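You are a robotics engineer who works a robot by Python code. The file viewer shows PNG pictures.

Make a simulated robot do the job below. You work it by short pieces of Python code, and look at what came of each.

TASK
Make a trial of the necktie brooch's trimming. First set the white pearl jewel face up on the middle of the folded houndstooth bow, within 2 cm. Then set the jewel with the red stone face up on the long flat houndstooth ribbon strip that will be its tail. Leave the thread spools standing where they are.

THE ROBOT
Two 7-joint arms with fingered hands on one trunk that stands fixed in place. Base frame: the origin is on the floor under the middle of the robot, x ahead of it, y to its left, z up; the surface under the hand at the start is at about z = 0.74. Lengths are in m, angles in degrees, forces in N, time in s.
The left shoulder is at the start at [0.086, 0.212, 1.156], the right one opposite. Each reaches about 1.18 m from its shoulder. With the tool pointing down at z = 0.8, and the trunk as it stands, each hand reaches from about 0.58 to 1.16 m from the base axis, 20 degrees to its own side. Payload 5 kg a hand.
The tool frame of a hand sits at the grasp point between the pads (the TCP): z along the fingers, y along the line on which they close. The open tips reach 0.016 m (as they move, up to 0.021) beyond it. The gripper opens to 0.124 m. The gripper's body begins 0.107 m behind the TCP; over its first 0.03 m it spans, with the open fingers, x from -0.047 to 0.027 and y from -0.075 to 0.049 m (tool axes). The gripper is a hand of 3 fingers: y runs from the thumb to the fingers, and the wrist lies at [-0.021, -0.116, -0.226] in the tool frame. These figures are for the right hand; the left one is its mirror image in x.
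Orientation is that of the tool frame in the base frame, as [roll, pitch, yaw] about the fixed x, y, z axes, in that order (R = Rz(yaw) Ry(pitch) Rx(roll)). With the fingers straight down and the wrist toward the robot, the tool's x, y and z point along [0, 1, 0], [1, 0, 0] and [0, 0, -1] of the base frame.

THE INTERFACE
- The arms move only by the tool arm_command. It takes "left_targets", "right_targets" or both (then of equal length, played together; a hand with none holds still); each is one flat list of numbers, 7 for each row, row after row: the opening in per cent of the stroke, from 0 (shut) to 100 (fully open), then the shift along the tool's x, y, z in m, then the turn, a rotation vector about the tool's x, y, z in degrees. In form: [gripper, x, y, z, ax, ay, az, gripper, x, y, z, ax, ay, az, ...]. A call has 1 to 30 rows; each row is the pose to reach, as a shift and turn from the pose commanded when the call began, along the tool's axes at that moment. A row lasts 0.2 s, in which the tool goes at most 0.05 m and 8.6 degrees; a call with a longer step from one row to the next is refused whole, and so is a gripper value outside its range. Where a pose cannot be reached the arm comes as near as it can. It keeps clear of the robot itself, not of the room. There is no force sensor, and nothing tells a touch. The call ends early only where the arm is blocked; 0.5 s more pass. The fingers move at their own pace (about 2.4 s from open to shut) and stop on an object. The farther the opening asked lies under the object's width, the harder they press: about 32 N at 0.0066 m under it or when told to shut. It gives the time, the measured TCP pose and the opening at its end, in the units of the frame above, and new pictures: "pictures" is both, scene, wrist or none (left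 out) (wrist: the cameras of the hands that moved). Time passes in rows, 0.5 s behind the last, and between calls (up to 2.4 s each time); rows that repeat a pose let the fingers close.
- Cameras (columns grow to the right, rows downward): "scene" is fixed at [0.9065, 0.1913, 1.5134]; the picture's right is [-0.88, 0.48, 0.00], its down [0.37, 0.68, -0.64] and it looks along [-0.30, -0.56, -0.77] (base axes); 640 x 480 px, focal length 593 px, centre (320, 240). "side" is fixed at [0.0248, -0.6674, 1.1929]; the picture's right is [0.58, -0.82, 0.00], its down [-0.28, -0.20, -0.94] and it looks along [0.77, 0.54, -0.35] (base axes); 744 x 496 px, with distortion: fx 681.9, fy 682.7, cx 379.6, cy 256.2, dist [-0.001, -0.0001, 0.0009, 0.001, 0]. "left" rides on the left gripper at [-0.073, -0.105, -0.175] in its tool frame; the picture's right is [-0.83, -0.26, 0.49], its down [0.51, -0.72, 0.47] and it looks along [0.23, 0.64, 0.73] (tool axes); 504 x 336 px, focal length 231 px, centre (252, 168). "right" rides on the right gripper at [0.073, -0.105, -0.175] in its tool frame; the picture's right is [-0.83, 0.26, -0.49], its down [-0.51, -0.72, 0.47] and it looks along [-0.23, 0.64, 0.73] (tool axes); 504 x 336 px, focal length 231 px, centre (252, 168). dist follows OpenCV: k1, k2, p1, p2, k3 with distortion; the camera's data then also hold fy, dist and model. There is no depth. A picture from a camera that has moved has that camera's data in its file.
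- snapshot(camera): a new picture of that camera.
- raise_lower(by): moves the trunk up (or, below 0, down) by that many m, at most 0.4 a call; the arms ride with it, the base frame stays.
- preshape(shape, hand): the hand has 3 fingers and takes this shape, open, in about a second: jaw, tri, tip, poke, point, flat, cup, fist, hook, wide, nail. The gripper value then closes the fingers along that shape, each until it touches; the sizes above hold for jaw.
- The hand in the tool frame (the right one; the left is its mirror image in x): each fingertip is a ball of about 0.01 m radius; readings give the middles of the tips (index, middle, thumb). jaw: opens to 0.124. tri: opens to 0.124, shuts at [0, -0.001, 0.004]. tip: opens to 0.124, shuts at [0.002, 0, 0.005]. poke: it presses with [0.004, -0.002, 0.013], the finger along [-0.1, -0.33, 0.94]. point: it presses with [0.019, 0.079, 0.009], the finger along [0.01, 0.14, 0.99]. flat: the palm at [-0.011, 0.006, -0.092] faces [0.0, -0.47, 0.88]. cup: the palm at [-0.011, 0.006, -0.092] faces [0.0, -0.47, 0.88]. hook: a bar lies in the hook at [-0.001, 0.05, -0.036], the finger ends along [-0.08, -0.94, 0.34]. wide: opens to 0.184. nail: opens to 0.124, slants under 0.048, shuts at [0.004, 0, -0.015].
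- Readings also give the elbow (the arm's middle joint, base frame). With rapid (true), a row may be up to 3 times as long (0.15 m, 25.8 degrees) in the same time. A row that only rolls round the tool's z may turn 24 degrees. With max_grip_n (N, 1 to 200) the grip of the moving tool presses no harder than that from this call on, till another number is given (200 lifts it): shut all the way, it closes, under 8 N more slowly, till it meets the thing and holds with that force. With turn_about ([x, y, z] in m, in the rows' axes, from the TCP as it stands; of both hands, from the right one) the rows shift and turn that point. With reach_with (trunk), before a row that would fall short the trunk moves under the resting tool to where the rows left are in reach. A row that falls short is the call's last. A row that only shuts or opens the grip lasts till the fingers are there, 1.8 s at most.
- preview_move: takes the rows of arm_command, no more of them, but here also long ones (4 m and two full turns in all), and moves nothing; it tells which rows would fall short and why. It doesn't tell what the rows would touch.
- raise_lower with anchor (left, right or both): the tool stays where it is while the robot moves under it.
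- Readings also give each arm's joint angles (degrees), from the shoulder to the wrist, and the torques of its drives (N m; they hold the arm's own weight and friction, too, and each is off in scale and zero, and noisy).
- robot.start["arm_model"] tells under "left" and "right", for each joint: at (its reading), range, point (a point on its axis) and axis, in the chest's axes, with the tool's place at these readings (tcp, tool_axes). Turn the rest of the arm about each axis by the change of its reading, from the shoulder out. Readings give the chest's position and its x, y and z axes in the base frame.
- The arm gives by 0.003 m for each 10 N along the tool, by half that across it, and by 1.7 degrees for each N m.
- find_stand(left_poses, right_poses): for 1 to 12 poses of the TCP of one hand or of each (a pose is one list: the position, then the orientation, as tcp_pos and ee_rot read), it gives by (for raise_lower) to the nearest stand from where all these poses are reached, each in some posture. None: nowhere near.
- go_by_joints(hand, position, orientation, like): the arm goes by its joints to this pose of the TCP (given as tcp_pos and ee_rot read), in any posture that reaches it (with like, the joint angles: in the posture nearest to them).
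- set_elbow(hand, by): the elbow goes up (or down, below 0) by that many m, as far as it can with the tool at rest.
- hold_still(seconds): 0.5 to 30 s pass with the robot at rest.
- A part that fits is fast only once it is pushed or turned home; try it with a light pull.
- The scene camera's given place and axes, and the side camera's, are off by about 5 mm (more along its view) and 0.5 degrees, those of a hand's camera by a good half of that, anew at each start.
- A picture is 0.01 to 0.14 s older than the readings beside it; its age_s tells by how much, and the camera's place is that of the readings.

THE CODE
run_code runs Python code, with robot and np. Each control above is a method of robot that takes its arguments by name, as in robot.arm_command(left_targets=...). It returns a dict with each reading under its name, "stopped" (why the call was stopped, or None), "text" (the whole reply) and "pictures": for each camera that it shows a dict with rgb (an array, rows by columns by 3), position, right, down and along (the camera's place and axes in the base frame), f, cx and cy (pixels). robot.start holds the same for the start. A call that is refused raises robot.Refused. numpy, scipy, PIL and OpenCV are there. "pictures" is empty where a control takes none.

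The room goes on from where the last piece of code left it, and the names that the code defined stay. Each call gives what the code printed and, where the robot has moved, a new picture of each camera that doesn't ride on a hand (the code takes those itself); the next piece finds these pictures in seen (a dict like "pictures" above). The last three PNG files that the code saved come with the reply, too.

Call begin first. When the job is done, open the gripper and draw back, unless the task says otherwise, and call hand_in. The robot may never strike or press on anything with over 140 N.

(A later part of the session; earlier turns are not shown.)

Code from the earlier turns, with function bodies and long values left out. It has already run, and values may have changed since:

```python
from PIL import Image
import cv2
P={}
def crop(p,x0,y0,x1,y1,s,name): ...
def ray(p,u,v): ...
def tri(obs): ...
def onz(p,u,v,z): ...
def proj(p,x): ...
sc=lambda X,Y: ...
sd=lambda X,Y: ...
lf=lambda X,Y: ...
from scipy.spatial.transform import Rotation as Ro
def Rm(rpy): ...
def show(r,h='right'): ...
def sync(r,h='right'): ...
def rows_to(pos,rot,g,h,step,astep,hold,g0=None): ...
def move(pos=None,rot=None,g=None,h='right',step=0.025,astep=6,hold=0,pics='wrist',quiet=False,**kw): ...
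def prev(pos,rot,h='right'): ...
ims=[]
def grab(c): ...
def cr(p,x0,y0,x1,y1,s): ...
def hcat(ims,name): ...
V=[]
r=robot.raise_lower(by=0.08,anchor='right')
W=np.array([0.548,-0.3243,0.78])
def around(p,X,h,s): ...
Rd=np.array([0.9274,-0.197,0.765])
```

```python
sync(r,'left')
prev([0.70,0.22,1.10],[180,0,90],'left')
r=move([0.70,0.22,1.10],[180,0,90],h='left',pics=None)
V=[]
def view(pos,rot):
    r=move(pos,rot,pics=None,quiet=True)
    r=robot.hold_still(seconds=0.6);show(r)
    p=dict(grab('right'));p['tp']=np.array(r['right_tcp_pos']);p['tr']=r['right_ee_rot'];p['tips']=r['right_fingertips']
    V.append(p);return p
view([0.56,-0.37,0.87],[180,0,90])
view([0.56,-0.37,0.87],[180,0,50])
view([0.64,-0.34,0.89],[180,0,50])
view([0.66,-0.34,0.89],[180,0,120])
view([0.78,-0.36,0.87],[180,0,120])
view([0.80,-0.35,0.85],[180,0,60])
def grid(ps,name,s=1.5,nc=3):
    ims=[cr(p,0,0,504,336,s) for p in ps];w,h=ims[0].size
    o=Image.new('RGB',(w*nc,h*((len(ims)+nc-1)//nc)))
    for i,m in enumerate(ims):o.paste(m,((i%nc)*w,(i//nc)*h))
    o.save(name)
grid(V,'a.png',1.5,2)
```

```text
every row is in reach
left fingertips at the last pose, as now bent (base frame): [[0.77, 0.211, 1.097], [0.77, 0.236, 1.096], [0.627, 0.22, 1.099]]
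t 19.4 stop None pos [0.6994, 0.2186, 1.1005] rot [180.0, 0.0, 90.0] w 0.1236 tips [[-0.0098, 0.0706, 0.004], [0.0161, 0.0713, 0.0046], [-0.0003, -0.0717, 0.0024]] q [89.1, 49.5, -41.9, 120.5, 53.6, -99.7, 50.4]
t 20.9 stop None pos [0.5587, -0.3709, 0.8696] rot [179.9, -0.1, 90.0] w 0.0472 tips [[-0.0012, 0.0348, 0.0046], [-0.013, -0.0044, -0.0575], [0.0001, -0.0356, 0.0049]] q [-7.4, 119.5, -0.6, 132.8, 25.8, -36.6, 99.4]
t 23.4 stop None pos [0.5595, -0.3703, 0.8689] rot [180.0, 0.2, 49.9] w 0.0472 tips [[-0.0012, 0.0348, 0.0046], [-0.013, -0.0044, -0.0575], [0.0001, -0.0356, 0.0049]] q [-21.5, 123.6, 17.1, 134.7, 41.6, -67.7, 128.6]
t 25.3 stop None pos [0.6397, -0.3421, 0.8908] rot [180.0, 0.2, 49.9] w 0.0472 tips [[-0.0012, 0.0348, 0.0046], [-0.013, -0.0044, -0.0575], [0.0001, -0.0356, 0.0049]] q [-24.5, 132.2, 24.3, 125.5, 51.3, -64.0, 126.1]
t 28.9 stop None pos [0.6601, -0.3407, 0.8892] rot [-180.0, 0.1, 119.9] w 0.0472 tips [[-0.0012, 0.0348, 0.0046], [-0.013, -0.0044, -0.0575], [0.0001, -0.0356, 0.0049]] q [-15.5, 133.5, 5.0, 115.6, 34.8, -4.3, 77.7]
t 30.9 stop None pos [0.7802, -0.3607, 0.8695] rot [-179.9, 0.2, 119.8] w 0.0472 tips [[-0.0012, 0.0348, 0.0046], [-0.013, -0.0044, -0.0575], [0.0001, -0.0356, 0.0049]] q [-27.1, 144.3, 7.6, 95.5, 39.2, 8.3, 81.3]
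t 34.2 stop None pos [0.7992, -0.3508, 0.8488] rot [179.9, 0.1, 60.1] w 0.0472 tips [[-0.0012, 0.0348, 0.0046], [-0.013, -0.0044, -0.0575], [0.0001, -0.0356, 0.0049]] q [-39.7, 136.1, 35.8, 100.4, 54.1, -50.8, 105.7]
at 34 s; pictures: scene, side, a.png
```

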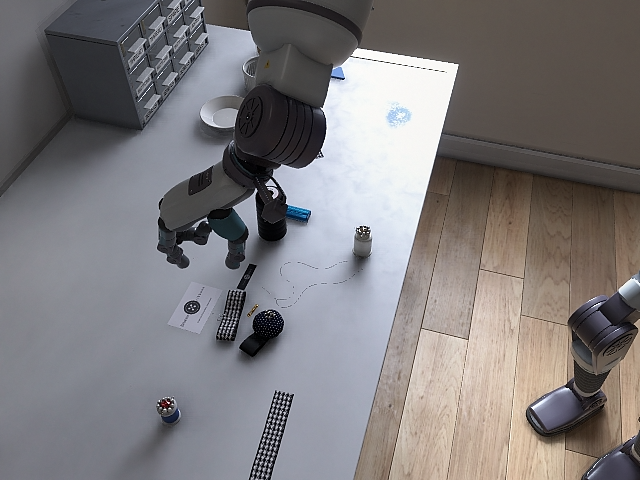

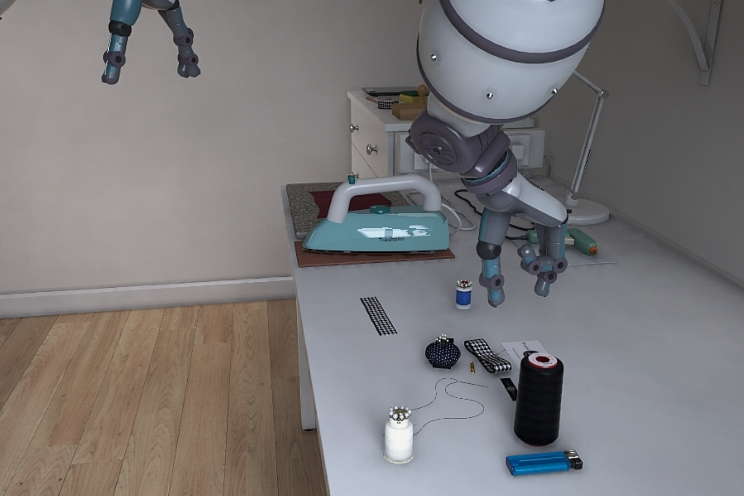

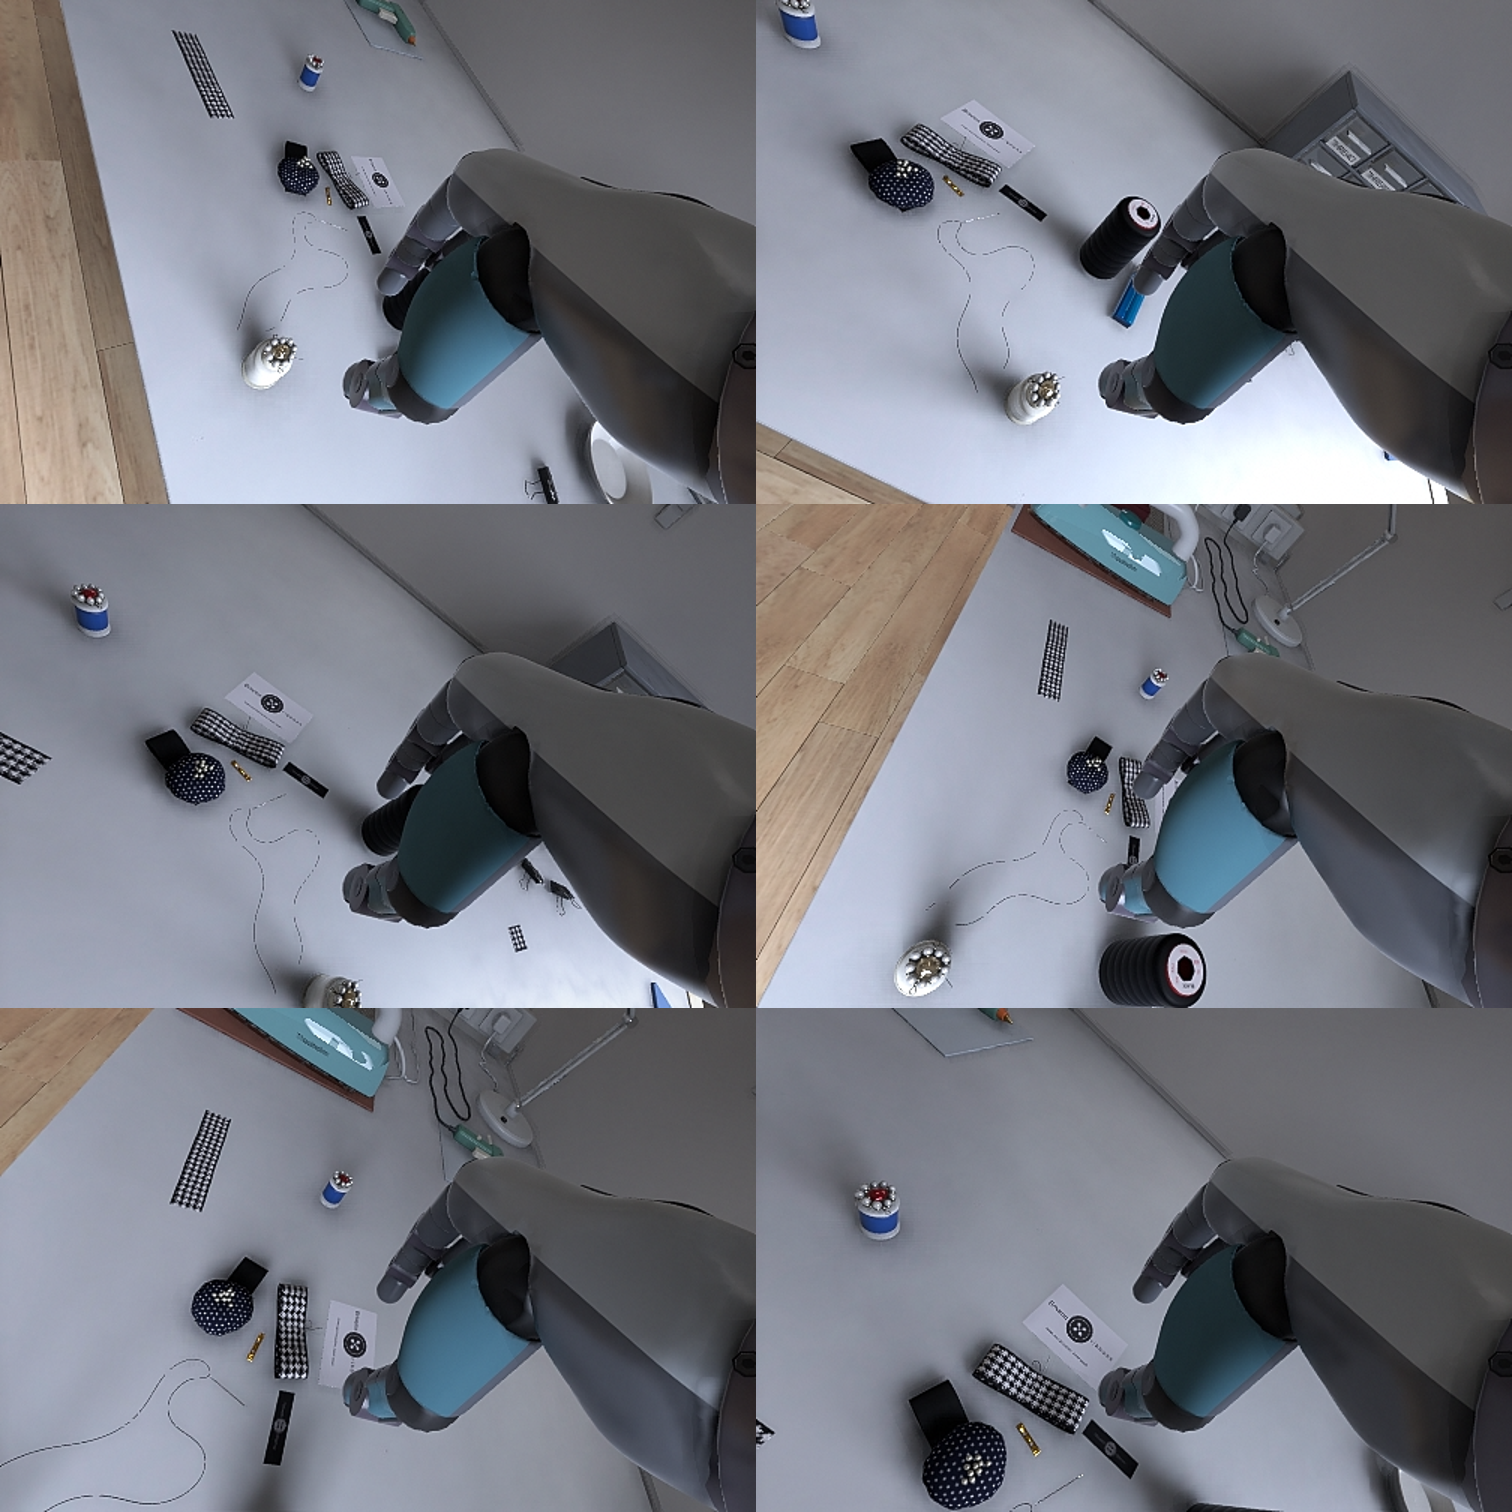

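```python
view([0.90,-0.26,0.84],[180,0,60])
view([0.90,-0.24,0.83],[180,0,110])
view([0.84,-0.17,0.85],[180,0,100])
view([0.80,-0.24,0.86],[180,0,70])
grid(V[6:],'a.png',1.5,2)
# ortho views of the table plane
def ortho(p,z,x0=0.5,x1=0.98,y0=-0.48,y1=0.0,res=0.0005):
    xs=np.arange(x1,x0,-res);ys=np.arange(y1,y0,-res)
    X,Y=np.meshgrid(xs,ys,indexing='ij')
    v=np.stack([X,Y,np.full_like(X,z)],-1)-p['position']
    d=v@p['along'];u=p['cx']+p['f']*(v@p['right'])/d;w=p['cy']+p.get('fy',p['f'])*(v@p['down'])/d
    u[d<0.02]=-100
    return cv2.remap(np.asarray(p['rgb']).astype(np.uint8),(u-0.5).astype(np.float32),(w-0.5).astype(np.float32),cv2.INTER_CUBIC)
hcat([Image.fromarray(ortho(p,0.738)) for p in [P['scene'],V[4]]],'b.png')
```

```text
t 36.5 stop None pos [0.8997, -0.2616, 0.8376] rot [179.9, 0.1, 60.1] w 0.0473 tips [[-0.0012, 0.0348, 0.0046], [-0.013, -0.0044, -0.0575], [0.0001, -0.0356, 0.0049]] q [-52.4, 146.7, 50.4, 82.8, 60.2, -54.7, 97.7]
t 39.5 stop None pos [0.8994, -0.2411, 0.8312] rot [180.0, 0.3, 109.8] w 0.0473 tips [[-0.0012, 0.0348, 0.0046], [-0.013, -0.0044, -0.0575], [0.0001, -0.0356, 0.0049]] q [-50.4, 142.9, 46.2, 80.2, 84.5, -21.9, 33.3]
t 41.9 stop None pos [0.8416, -0.171, 0.8495] rot [-180.0, 0.3, 100.1] w 0.0473 tips [[-0.0012, 0.0348, 0.0046], [-0.013, -0.0044, -0.0575], [0.0001, -0.0356, 0.0049]] q [-47.4, 143.3, 48.1, 94.7, 58.1, -35.0, 71.3]
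t 44.0 stop None pos [0.7997, -0.241, 0.8585] rot [-179.9, 0.2, 70.3] w 0.0473 tips [[-0.0012, 0.0348, 0.0046], [-0.013, -0.0044, -0.0575], [0.0001, -0.0356, 0.0049]] q [-47.4, 137.7, 50.1, 102.9, 51.5, -57.1, 99.0]
at 44 s; pictures: scene, side, a.png, b.png
```

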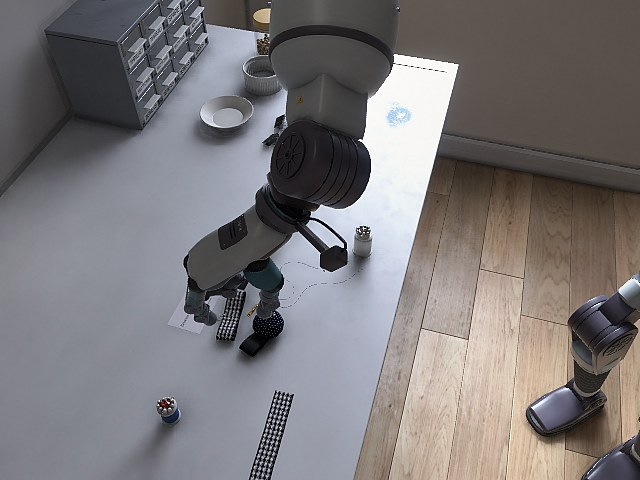

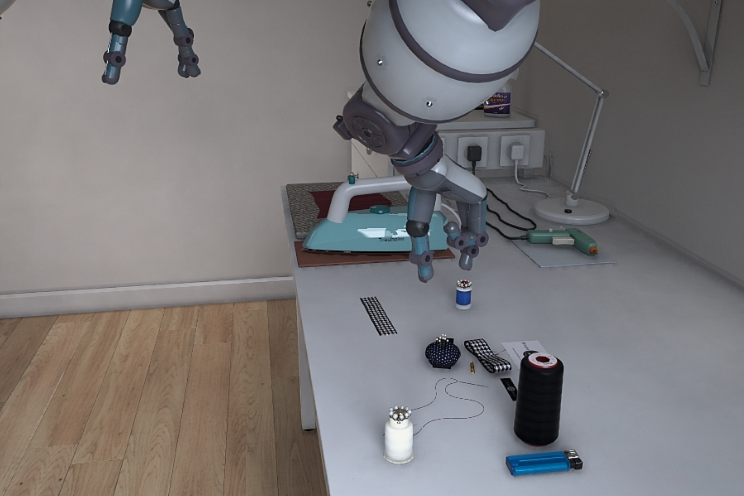

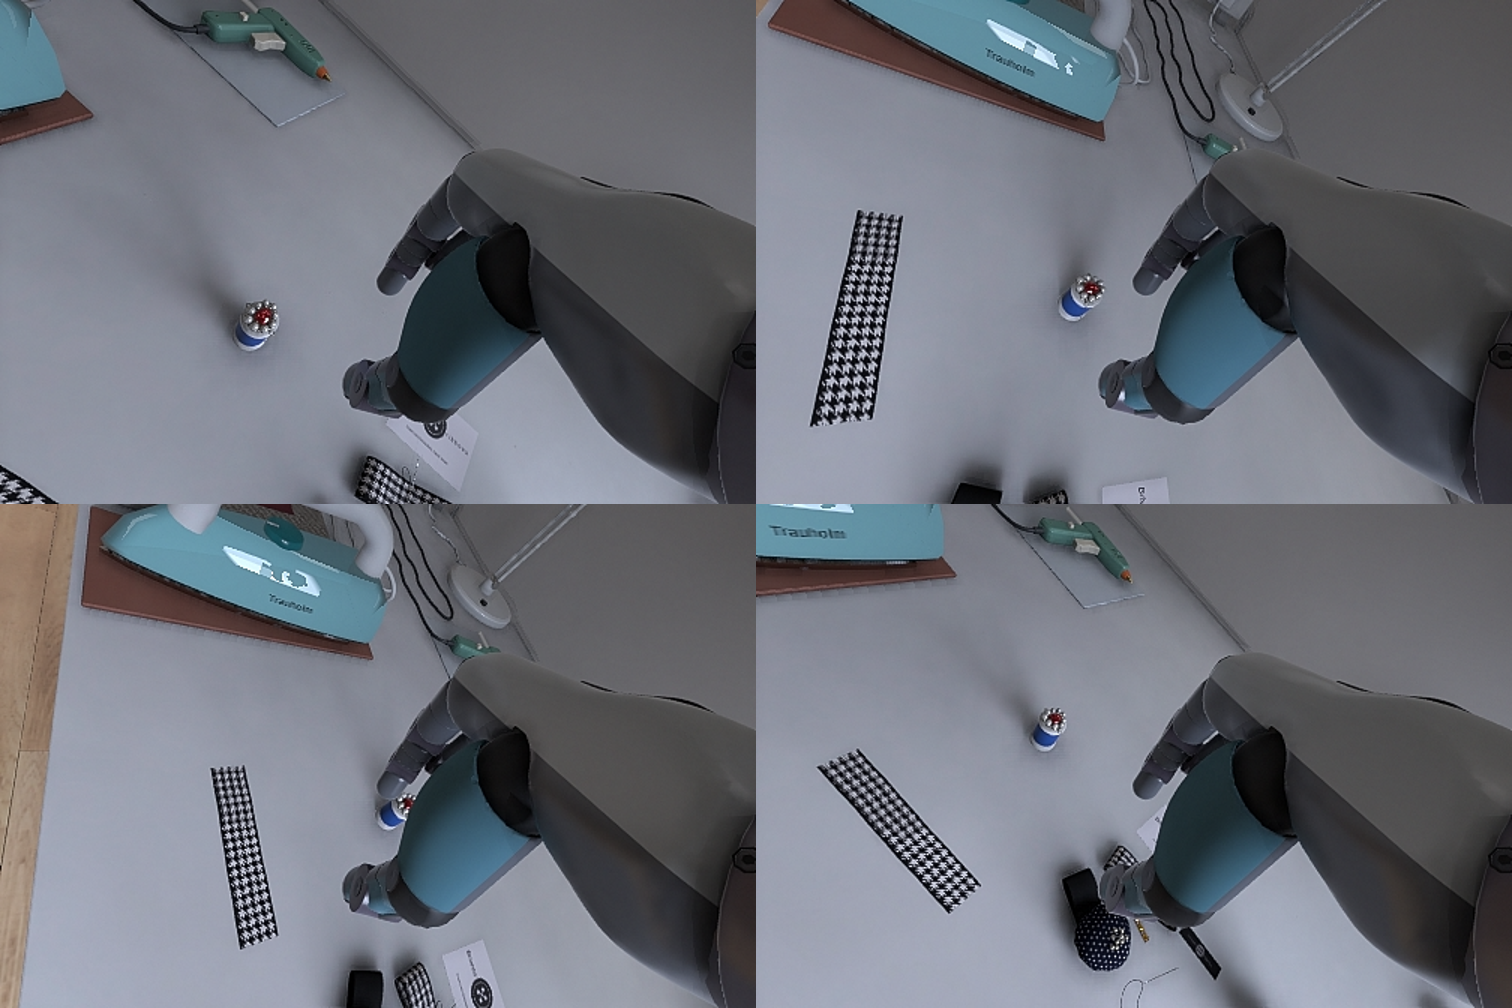

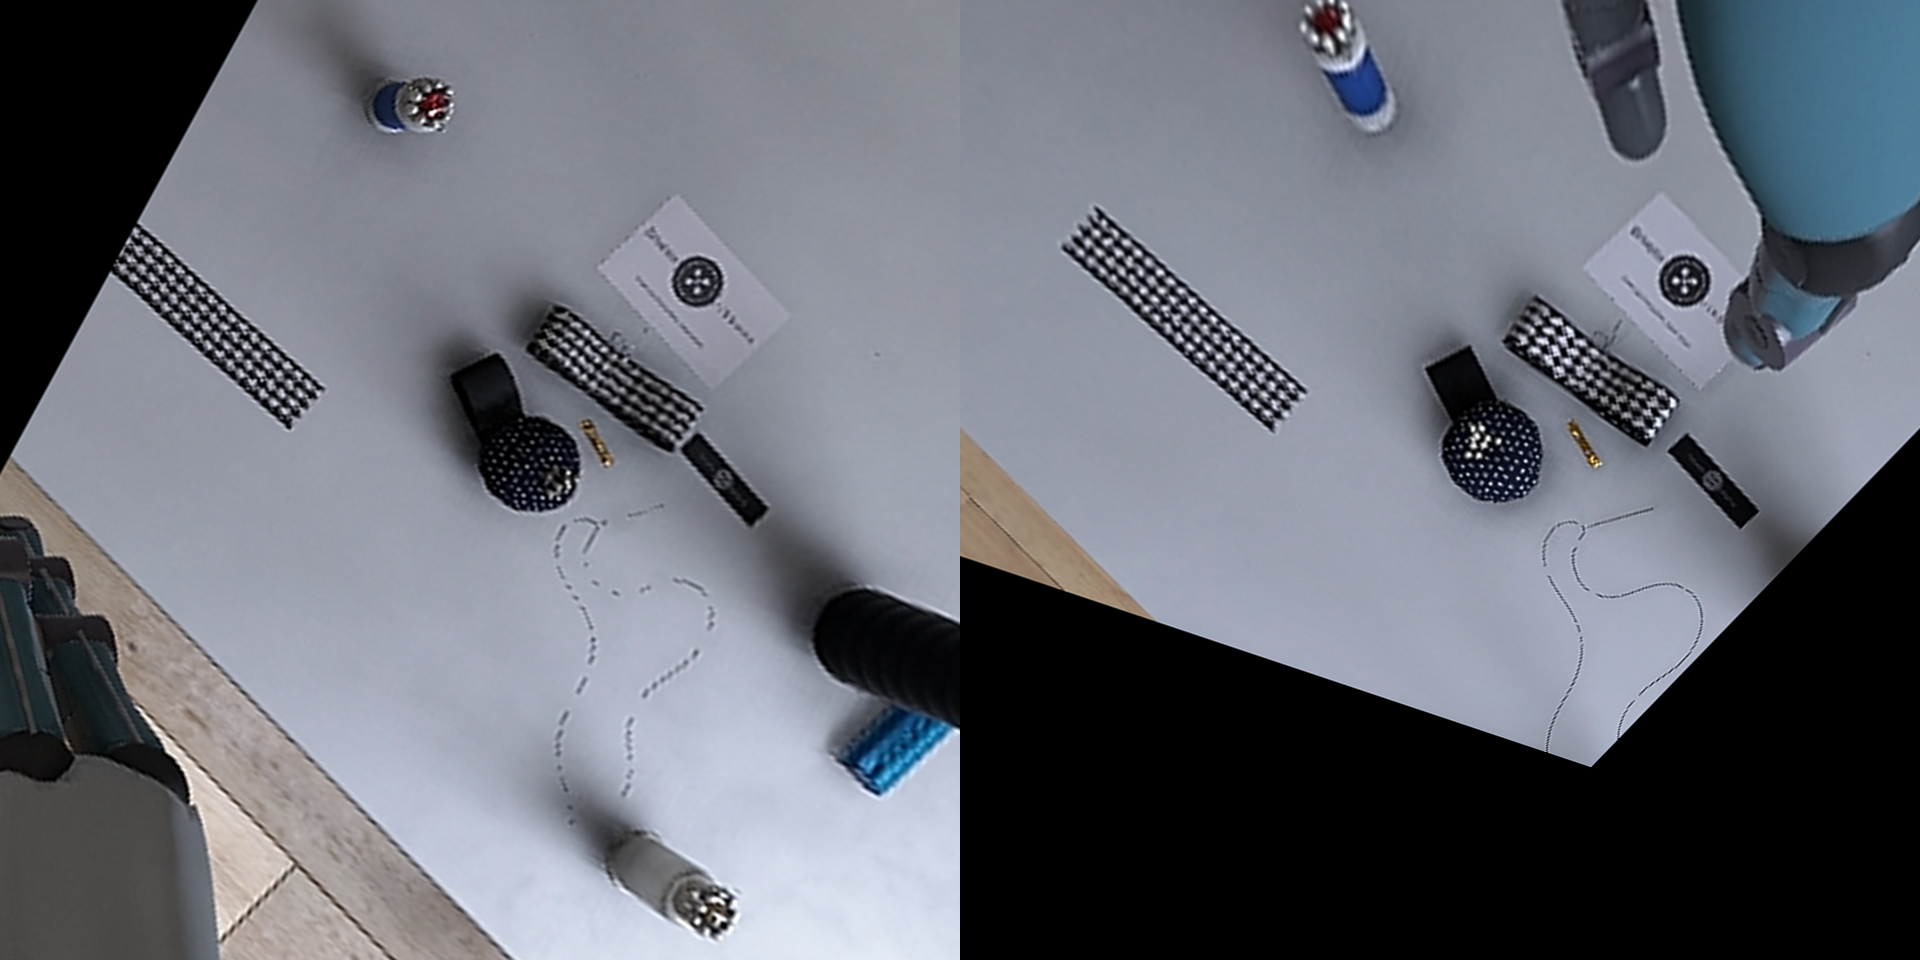

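```python
from scipy.optimize import least_squares
# gripper mask for the right camera
stack=np.stack([np.asarray(p['rgb']).astype(float).mean(2) for p in V])
mask=np.zeros((336,504),np.uint8)
cv2.fillPoly(mask,[np.array([[222,255],[228,236],[262,232],[268,202],[248,194],[252,172],[298,108],[312,96],[345,98],[385,115],[440,128],[504,146],[504,336],[440,336],[385,275],[352,236],[326,260],[292,285],[232,276]])],1)
def patch(p,c,hw,res=0.0005,m=None):
    n=int(hw/res);a=np.arange(-n,n+1)*res
    X,Y=np.meshgrid(c[0]-a,c[1]-a,indexing='ij')
    v=np.stack([X,Y,np.full_like(X,c[2])],-1)-p['position']
    d=v@p['along'];u=p['cx']+p['f']*(v@p['right'])/d;w=p['cy']+p.get('fy',p['f'])*(v@p['down'])/d
    im=np.asarray(p['rgb']).astype(np.float32).mean(2)
    ok=(u>1)&(w>1)&(u<im.shape[1]-1)&(w<im.shape[0]-1)&(d>0)
    if m is not None: ok&=m[np.clip(w.astype(int),0,335),np.clip(u.astype(int),0,503)]==0
    return cv2.remap(im,(u-0.5).astype(np.float32),(w-0.5).astype(np.float32),cv2.INTER_CUBIC,borderMode=cv2.BORDER_REPLICATE),ok
F={'logo':([0.84,-0.3615],0.017,5),'label':([0.7355,-0.380],0.02,4),'gold':([0.7575,-0.3125],0.014,4),'s1':([0.7745,-0.165],0.02,4),'s2':([0.866,-0.06],0.02,7),'t1':([0.714,-0.305],0.016,4),'t2':([0.682,-0.362],0.018,4),'cardc':([0.846,-0.318],0.012,4)}
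ALL=V+[P['scene'],P['side']]
def matchall(ALL,z,sr=0.014):
    obs=[]
    for k,(c,hw,ref) in F.items():
        c=np.array(c+[z])
        T,ok=patch(ALL[ref],c,hw);T=cv2.GaussianBlur(T,(0,0),2.0)
        out=[]
        for i,p in enumerate(ALL):
            I,ok=patch(p,c,hw+sr,m=mask if p['f']<300 else None);I=cv2.GaussianBlur(I,(0,0),2.0)
            C=cv2.matchTemplate(I,T,cv2.TM_CCOEFF_NORMED)
            a,b=np.unravel_index(C.argmax(),C.shape)
            if a in(0,C.shape[0]-1) or b in (0,C.shape[1]-1) or C[a,b]<0.7 or ok[a:a+T.shape[0],b:b+T.shape[1]].mean()<0.97: continue
            da=0.5*(C[a-1,b]-C[a+1,b])/(C[a-1,b]-2*C[a,b]+C[a+1,b]);db=0.5*(C[a,b-1]-C[a,b+1])/(C[a,b-1]-2*C[a,b]+C[a,b+1])
            n=(C.shape[0]-1)/2
            d=-np.array([a+da-n,b+db-n,0])*0.0005
            obs.append((k,i,proj(p,c+d)));out.append((i,np.round(d[:2]*1000,1).tolist(),round(float(C[a,b]),2)))
        print(k,out)
    return obs
obs=matchall(ALL,0.738)
```

```text
logo [(0, [1.3, 0.7], 0.96), (1, [-0.6, 0.7], 0.98), (2, [-1.2, 0.5], 0.99), (5, [0.0, -0.0], 1.0)]
label [(0, [0.1, -0.5], 0.99), (1, [-1.1, -0.0], 0.99), (2, [-2.1, -0.4], 1.0), (4, [0.0, -0.0], 1.0), (5, [-1.1, -1.0], 1.0), (9, [-0.4, -1.5], 1.0)]
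gold [(0, [0.9, 0.5], 0.88), (1, [-1.5, -0.1], 0.83), (2, [-2.4, 0.1], 0.84), (3, [-1.1, 0.2], 0.9), (4, [-0.0, 0.0], 1.0), (5, [-0.7, -0.4], 0.91), (11, [-4.6, 5.5], 0.93)]
s1 [(0, [0.4, 0.2], 0.97), (3, [-0.6, 0.1], 0.96), (4, [-0.0, -0.0], 1.0), (7, [-1.4, -1.6], 0.98), (8, [0.5, -0.9], 0.98), (9, [-0.0, -1.3], 0.97), (10, [0.9, 11.1], 0.98), (11, [-3.8, 5.4], 0.95)]
s2 [(0, [1.6, 1.4], 0.93), (3, [0.4, 1.1], 0.93), (4, [0.9, 1.1], 0.97), (7, [0.0, 0.0], 1.0), (8, [2.1, 0.6], 0.99), (9, [1.3, 0.2], 0.99), (11, [-2.3, 6.8], 0.94)]
t1 [(1, [-1.4, -0.0], 0.74), (2, [-2.4, -0.1], 0.86), (3, [-0.6, 0.1], 0.8), (4, [0.0, -0.0], 1.0), (11, [-4.7, 4.9], 0.87)]
t2 [(0, [0.1, -0.3], 0.94), (1, [-1.1, -0.2], 0.95), (2, [-2.2, -0.5], 0.92), (4, [-0.0, 0.0], 1.0), (11, [-5.2, 5.0], 0.97)]
cardc [(0, [1.2, -0.2], 0.97), (1, [-1.0, -0.9], 0.98), (2, [-1.8, -1.0], 0.99), (4, [0.0, -0.0], 1.0), (5, [-1.2, -1.4], 0.98), (8, [0.3, -2.6], 0.98), (10, [-0.8, 12.2], 0.98), (11, [-4.2, 4.9], 0.97)]
at 44 s; pictures: none, as the robot has not moved
```

```python
obs=matchall(ALL,0.738,sr=0.018)
keys=list(F.keys())
def corr(p,par):
    B=np.stack([p['right'],p['down'],p['along']],1)
    B2=B@Ro.from_rotvec(par[3:6]).as_matrix()
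    q=dict(p);q['position']=p['position']+B@par[:3];q['right'],q['down'],q['along']=B2.T
    return q
def camtype(p): return 0 if p['f']<300 else (1 if p['f']<650 else 2)
def BA(obs,extra=[],x3={}):
    k3=list(x3.keys())
    def unpack(x):
        cams=x[:18].reshape(3,6);z=x[18];pts=x[19:19+2*len(keys)].reshape(-1,2);p3=x[19+2*len(keys):].reshape(-1,3)
        return cams,z,pts,p3
    def res(x):
        cams,z,pts,p3=unpack(x)
        C=[corr(p,cams[camtype(p)]) for p in ALL]
        o=[]
        for k,i,uv in obs:
            o+=list((proj(C[i],list(pts[keys.index(k)])+[z])-uv)/0.3)
        for k,i,uv in extra:
            o+=list((proj(C[i],p3[k3.index(k)])-uv)/0.5)
        o+=list(cams[0]/np.array([.002]*3+[.004]*3))+list(cams[1]/np.array([.005,.005,.008]+[.008]*3))+list(cams[2]/np.array([.005,.005,.008]+[.008]*3))
        return np.array(o)
    x0=np.concatenate([np.zeros(18),[0.738],np.array([F[k][0] for k in keys]).ravel()]+[np.array(x3[k]) for k in k3])
    s=least_squares(res,x0,loss='soft_l1',x_scale=0.001)
    cams,z,pts,p3=unpack(s.x)
    sd_=np.sqrt(np.diag(np.linalg.inv(s.jac.T@s.jac)))
    print('rms',np.sqrt(np.mean(s.fun**2)),'max',np.abs(s.fun).max());print(cams,z,sd_[:6],sd_[18]);print(dict(zip(keys,pts)));print(dict(zip(k3,p3)))
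    return cams,z,dict(zip(keys,pts)),dict(zip(k3,p3))
cams,ZT,pts,_=BA(obs)
def C_(p): return corr(p,cams[camtype(p)])
print(tri([(C_(P['scene']),363.25,230.5),(C_(P['side']),400,412.5)]))
print(tri([(C_(P['scene']),165.75,404.5),(C_(P['side']),464.25,283.5)]))
```

```text
logo [(0, [1.3, 0.7], 0.96), (1, [-0.6, 0.7], 0.98), (2, [-1.2, 0.5], 0.99), (5, [0.0, -0.0], 1.0), (10, [0.6, 14.6], 0.99)]
label [(0, [0.1, -0.5], 0.99), (1, [-1.1, -0.0], 0.99), (2, [-2.1, -0.4], 1.0), (4, [0.0, -0.0], 1.0), (5, [-1.1, -1.0], 1.0), (9, [-0.4, -1.5], 1.0), (10, [0.9, 15.0], 0.99)]
gold [(0, [0.9, 0.5], 0.88), (1, [-1.5, -0.1], 0.83), (2, [-2.4, 0.1], 0.84), (3, [-1.1, 0.2], 0.9), (4, [-0.0, 0.0], 1.0), (5, [-0.7, -0.4], 0.91), (11, [-4.6, 5.5], 0.93)]
s1 [(0, [0.4, 0.2], 0.97), (3, [-0.6, 0.1], 0.96), (4, [-0.0, -0.0], 1.0), (7, [-1.4, -1.6], 0.98), (8, [0.5, -0.9], 0.98), (9, [-0.0, -1.3], 0.97), (10, [0.9, 11.1], 0.98), (11, [-3.8, 5.4], 0.95)]
s2 [(0, [1.6, 1.4], 0.93), (3, [0.4, 1.1], 0.93), (4, [0.9, 1.1], 0.97), (7, [0.0, 0.0], 1.0), (8, [2.1, 0.6], 0.99), (9, [1.3, 0.2], 0.99), (11, [-2.3, 6.8], 0.94)]
t1 [(1, [-1.4, -0.0], 0.74), (2, [-2.4, -0.1], 0.86), (3, [-0.6, 0.1], 0.8), (4, [0.0, -0.0], 1.0), (11, [-4.7, 4.9], 0.87)]
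t2 [(0, [0.1, -0.3], 0.94), (1, [-1.1, -0.2], 0.95), (2, [-2.2, -0.5], 0.92), (4, [-0.0, 0.0], 1.0), (10, [1.6, 15.0], 0.95), (11, [-5.2, 5.0], 0.97)]
cardc [(0, [1.2, -0.2], 0.97), (1, [-1.0, -0.9], 0.98), (2, [-1.8, -1.0], 0.99), (4, [0.0, -0.0], 1.0), (5, [-1.2, -1.4], 0.98), (8, [0.3, -2.6], 0.98), (10, [-0.8, 12.2], 0.98), (11, [-4.2, 4.9], 0.97)]
rms 1.0603926457228636 max 6.249302497247603
[[-0.0009  0.0003  0.0002 -0.0012 -0.0004  0.0035]
 [-0.0019 -0.0019 -0.002   0.0094 -0.0018 -0.0011]
 [ 0.003  -0.0021  0.0016 -0.0026  0.0032  0.0004]] 0.7378741436491993 [0.0012 0.001  0.0015 0.0015 0.0018 0.0012] 0.002023658208100629
{'logo': array([ 0.8394, -0.3603]), 'label': array([ 0.7342, -0.3793]), 'gold': array([ 0.7562, -0.3117]), 's1': array([ 0.7736, -0.165 ]), 's2': array([ 0.8667, -0.0591]), 't1': array([ 0.7126, -0.3043]), 't2': array([ 0.6807, -0.3612]), 'cardc': array([ 0.8444, -0.3183])}
{}
(array([ 0.5457, -0.3335,  0.7905]), [0.0, 0.0])
(array([ 0.9265, -0.2056,  0.7768]), [0.0002, 0.0002])
at 44 s; pictures: none, as the robot has not moved
```

```python
from PIL import ImageDraw
def overlay(p,X,circles,hw=0.03,size=500,pts=[]):
    q=C_(p);u,v=proj(q,X);d=(np.array(X)-q['position'])@q['along'];h=int(hw*q['f']/d)+1
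    x0,y0=round(u)-h,round(v)-h;s=size/(2*h)
    im=Image.fromarray(np.asarray(p['rgb']).astype(np.uint8)).crop((x0,y0,x0+2*h,y0+2*h)).resize((size,size),Image.BICUBIC)
    D=ImageDraw.Draw(im)
    for c,r,col in circles:
        for t in np.linspace(0,2*np.pi,36,endpoint=False):
            a,b=proj(q,np.array(c)+[r*np.cos(t),r*np.sin(t),0]);a=(a-x0)*s;b=(b-y0)*s
            D.ellipse([a-1.2,b-1.2,a+1.2,b+1.2],fill=col)
    for c,r,col in pts:
        a,b=proj(q,c);a=(a-x0)*s;b=(b-y0)*s;rr=r*q['f']/((np.array(c)-q['position'])@q['along'])*s
        D.ellipse([a-rr,b-rr,a+rr,b+rr],outline=col)
    return im
def gridim(ims,name,nc=3):
    w,h=ims[0].size
    o=Image.new('RGB',(w*nc,h*((len(ims)+nc-1)//nc)))
    for i,m in enumerate(ims):o.paste(m,((i%nc)*w,(i//nc)*h))
    o.save(name)
W=np.array([0.5457,-0.3335,0.7905]);Rd=np.array([0.9265,-0.2056,0.7768])
cw=[(W,0.0097,'lime'),([W[0],W[1],ZT],0.0165,'red')]
gridim([overlay(p,W-[0,0,0.015],cw,0.04) for p in [V[0],V[1],V[3],P['scene'],P['side']]],'a.png')
cr_=[(Rd,0.0097,'lime'),([Rd[0],Rd[1],ZT],0.0125,'red')]
gridim([overlay(p,Rd-[0,0,0.012],cr_,0.032) for p in [V[5],V[6],V[7],V[9],P['scene'],P['side']]],'b.png')
```

```text
at 44 s; pictures: a.png, b.png
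```

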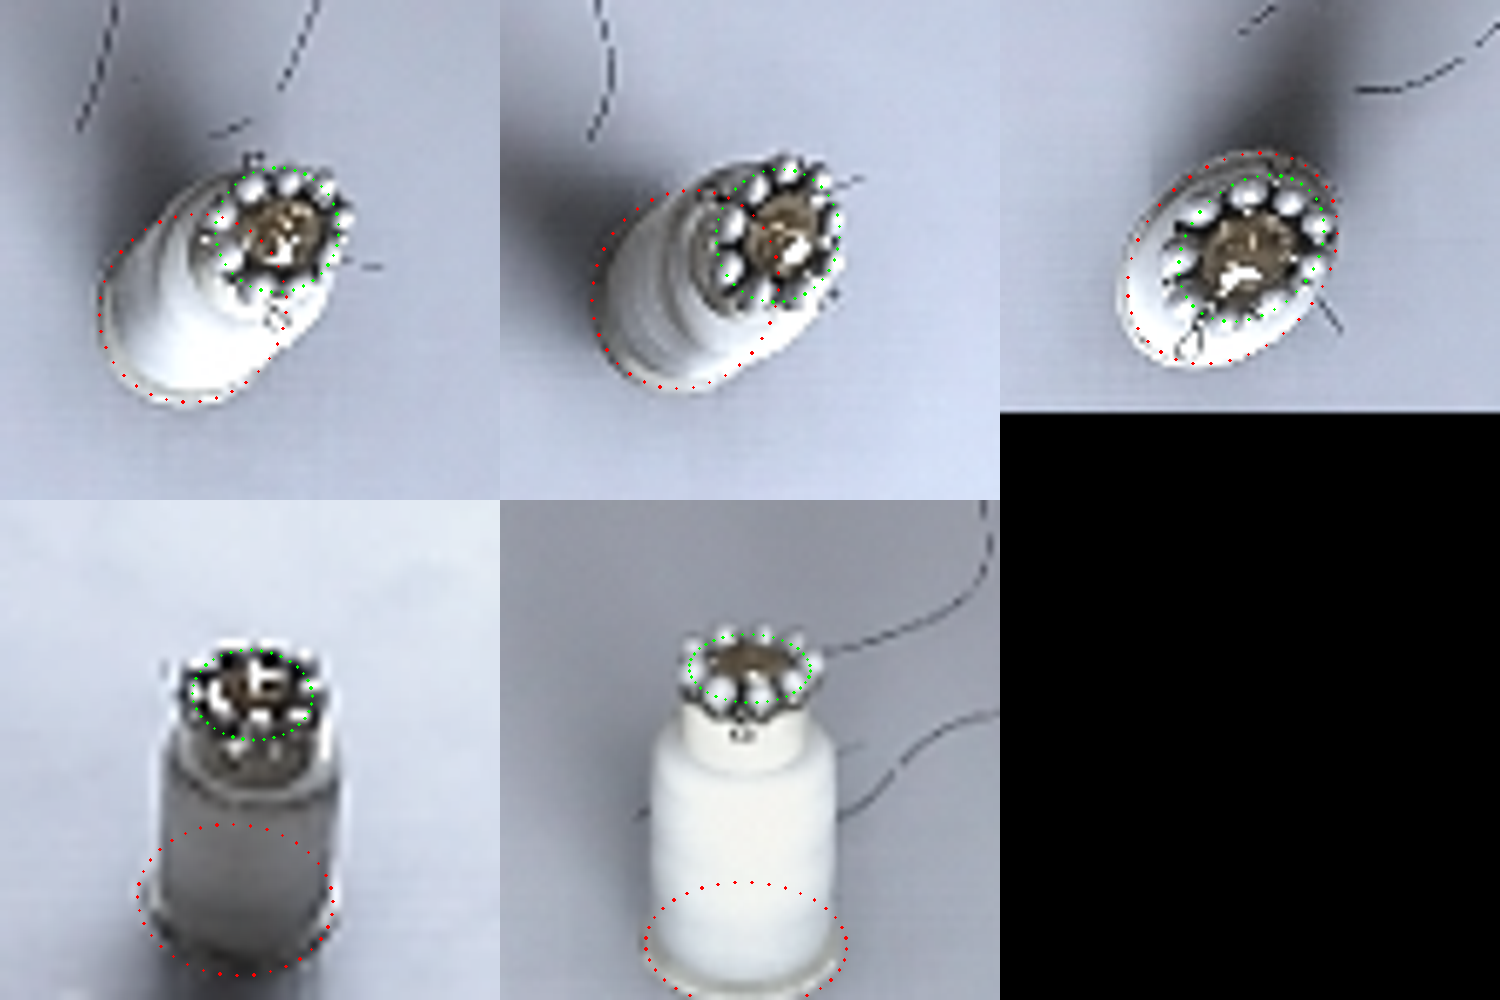

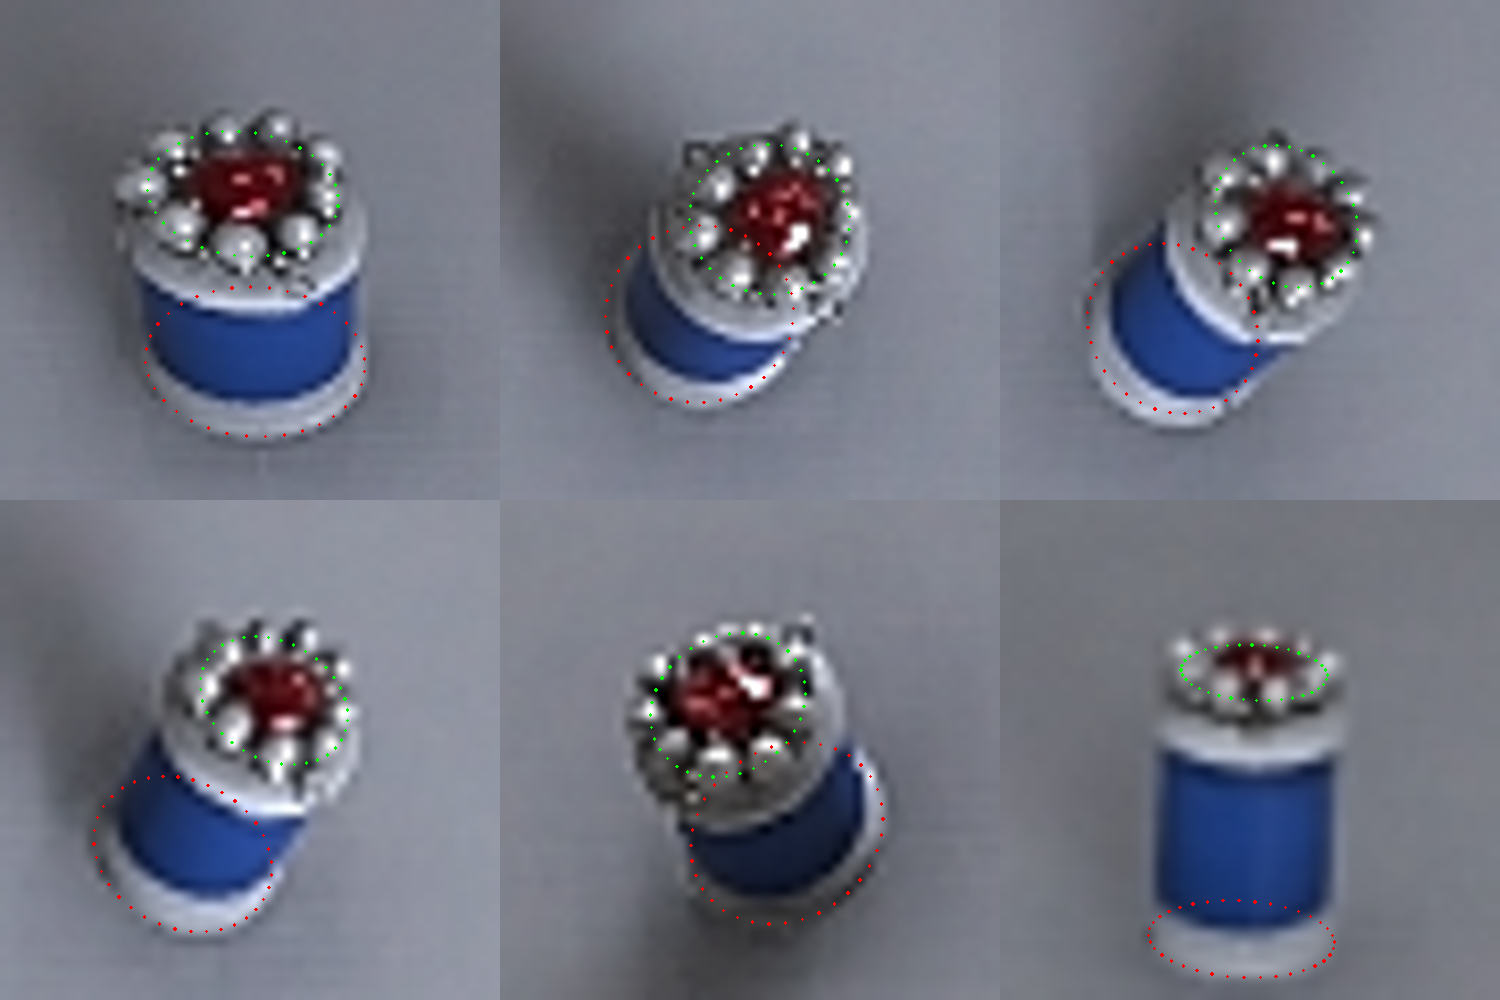

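```python
B=np.array([0.792,-0.314,0.744])
gridim([overlay(p,B,[],0.06,750,[(B,0.001,'lime')]) for p in [V[4],V[5],V[2],P['side']]],'a.png',2)
hcat([Image.fromarray(ortho(C_(p),0.744,0.70,0.87,-0.39,-0.21,0.00025)) for p in [V[4],V[5]]],'b.png')
hcat([Image.fromarray(ortho(C_(p),0.744,0.70,0.87,-0.39,-0.21,0.00025)) for p in [P['scene'],V[2]]],'c.png')
```

```text
at 44 s; pictures: a.png, b.png, c.png
```

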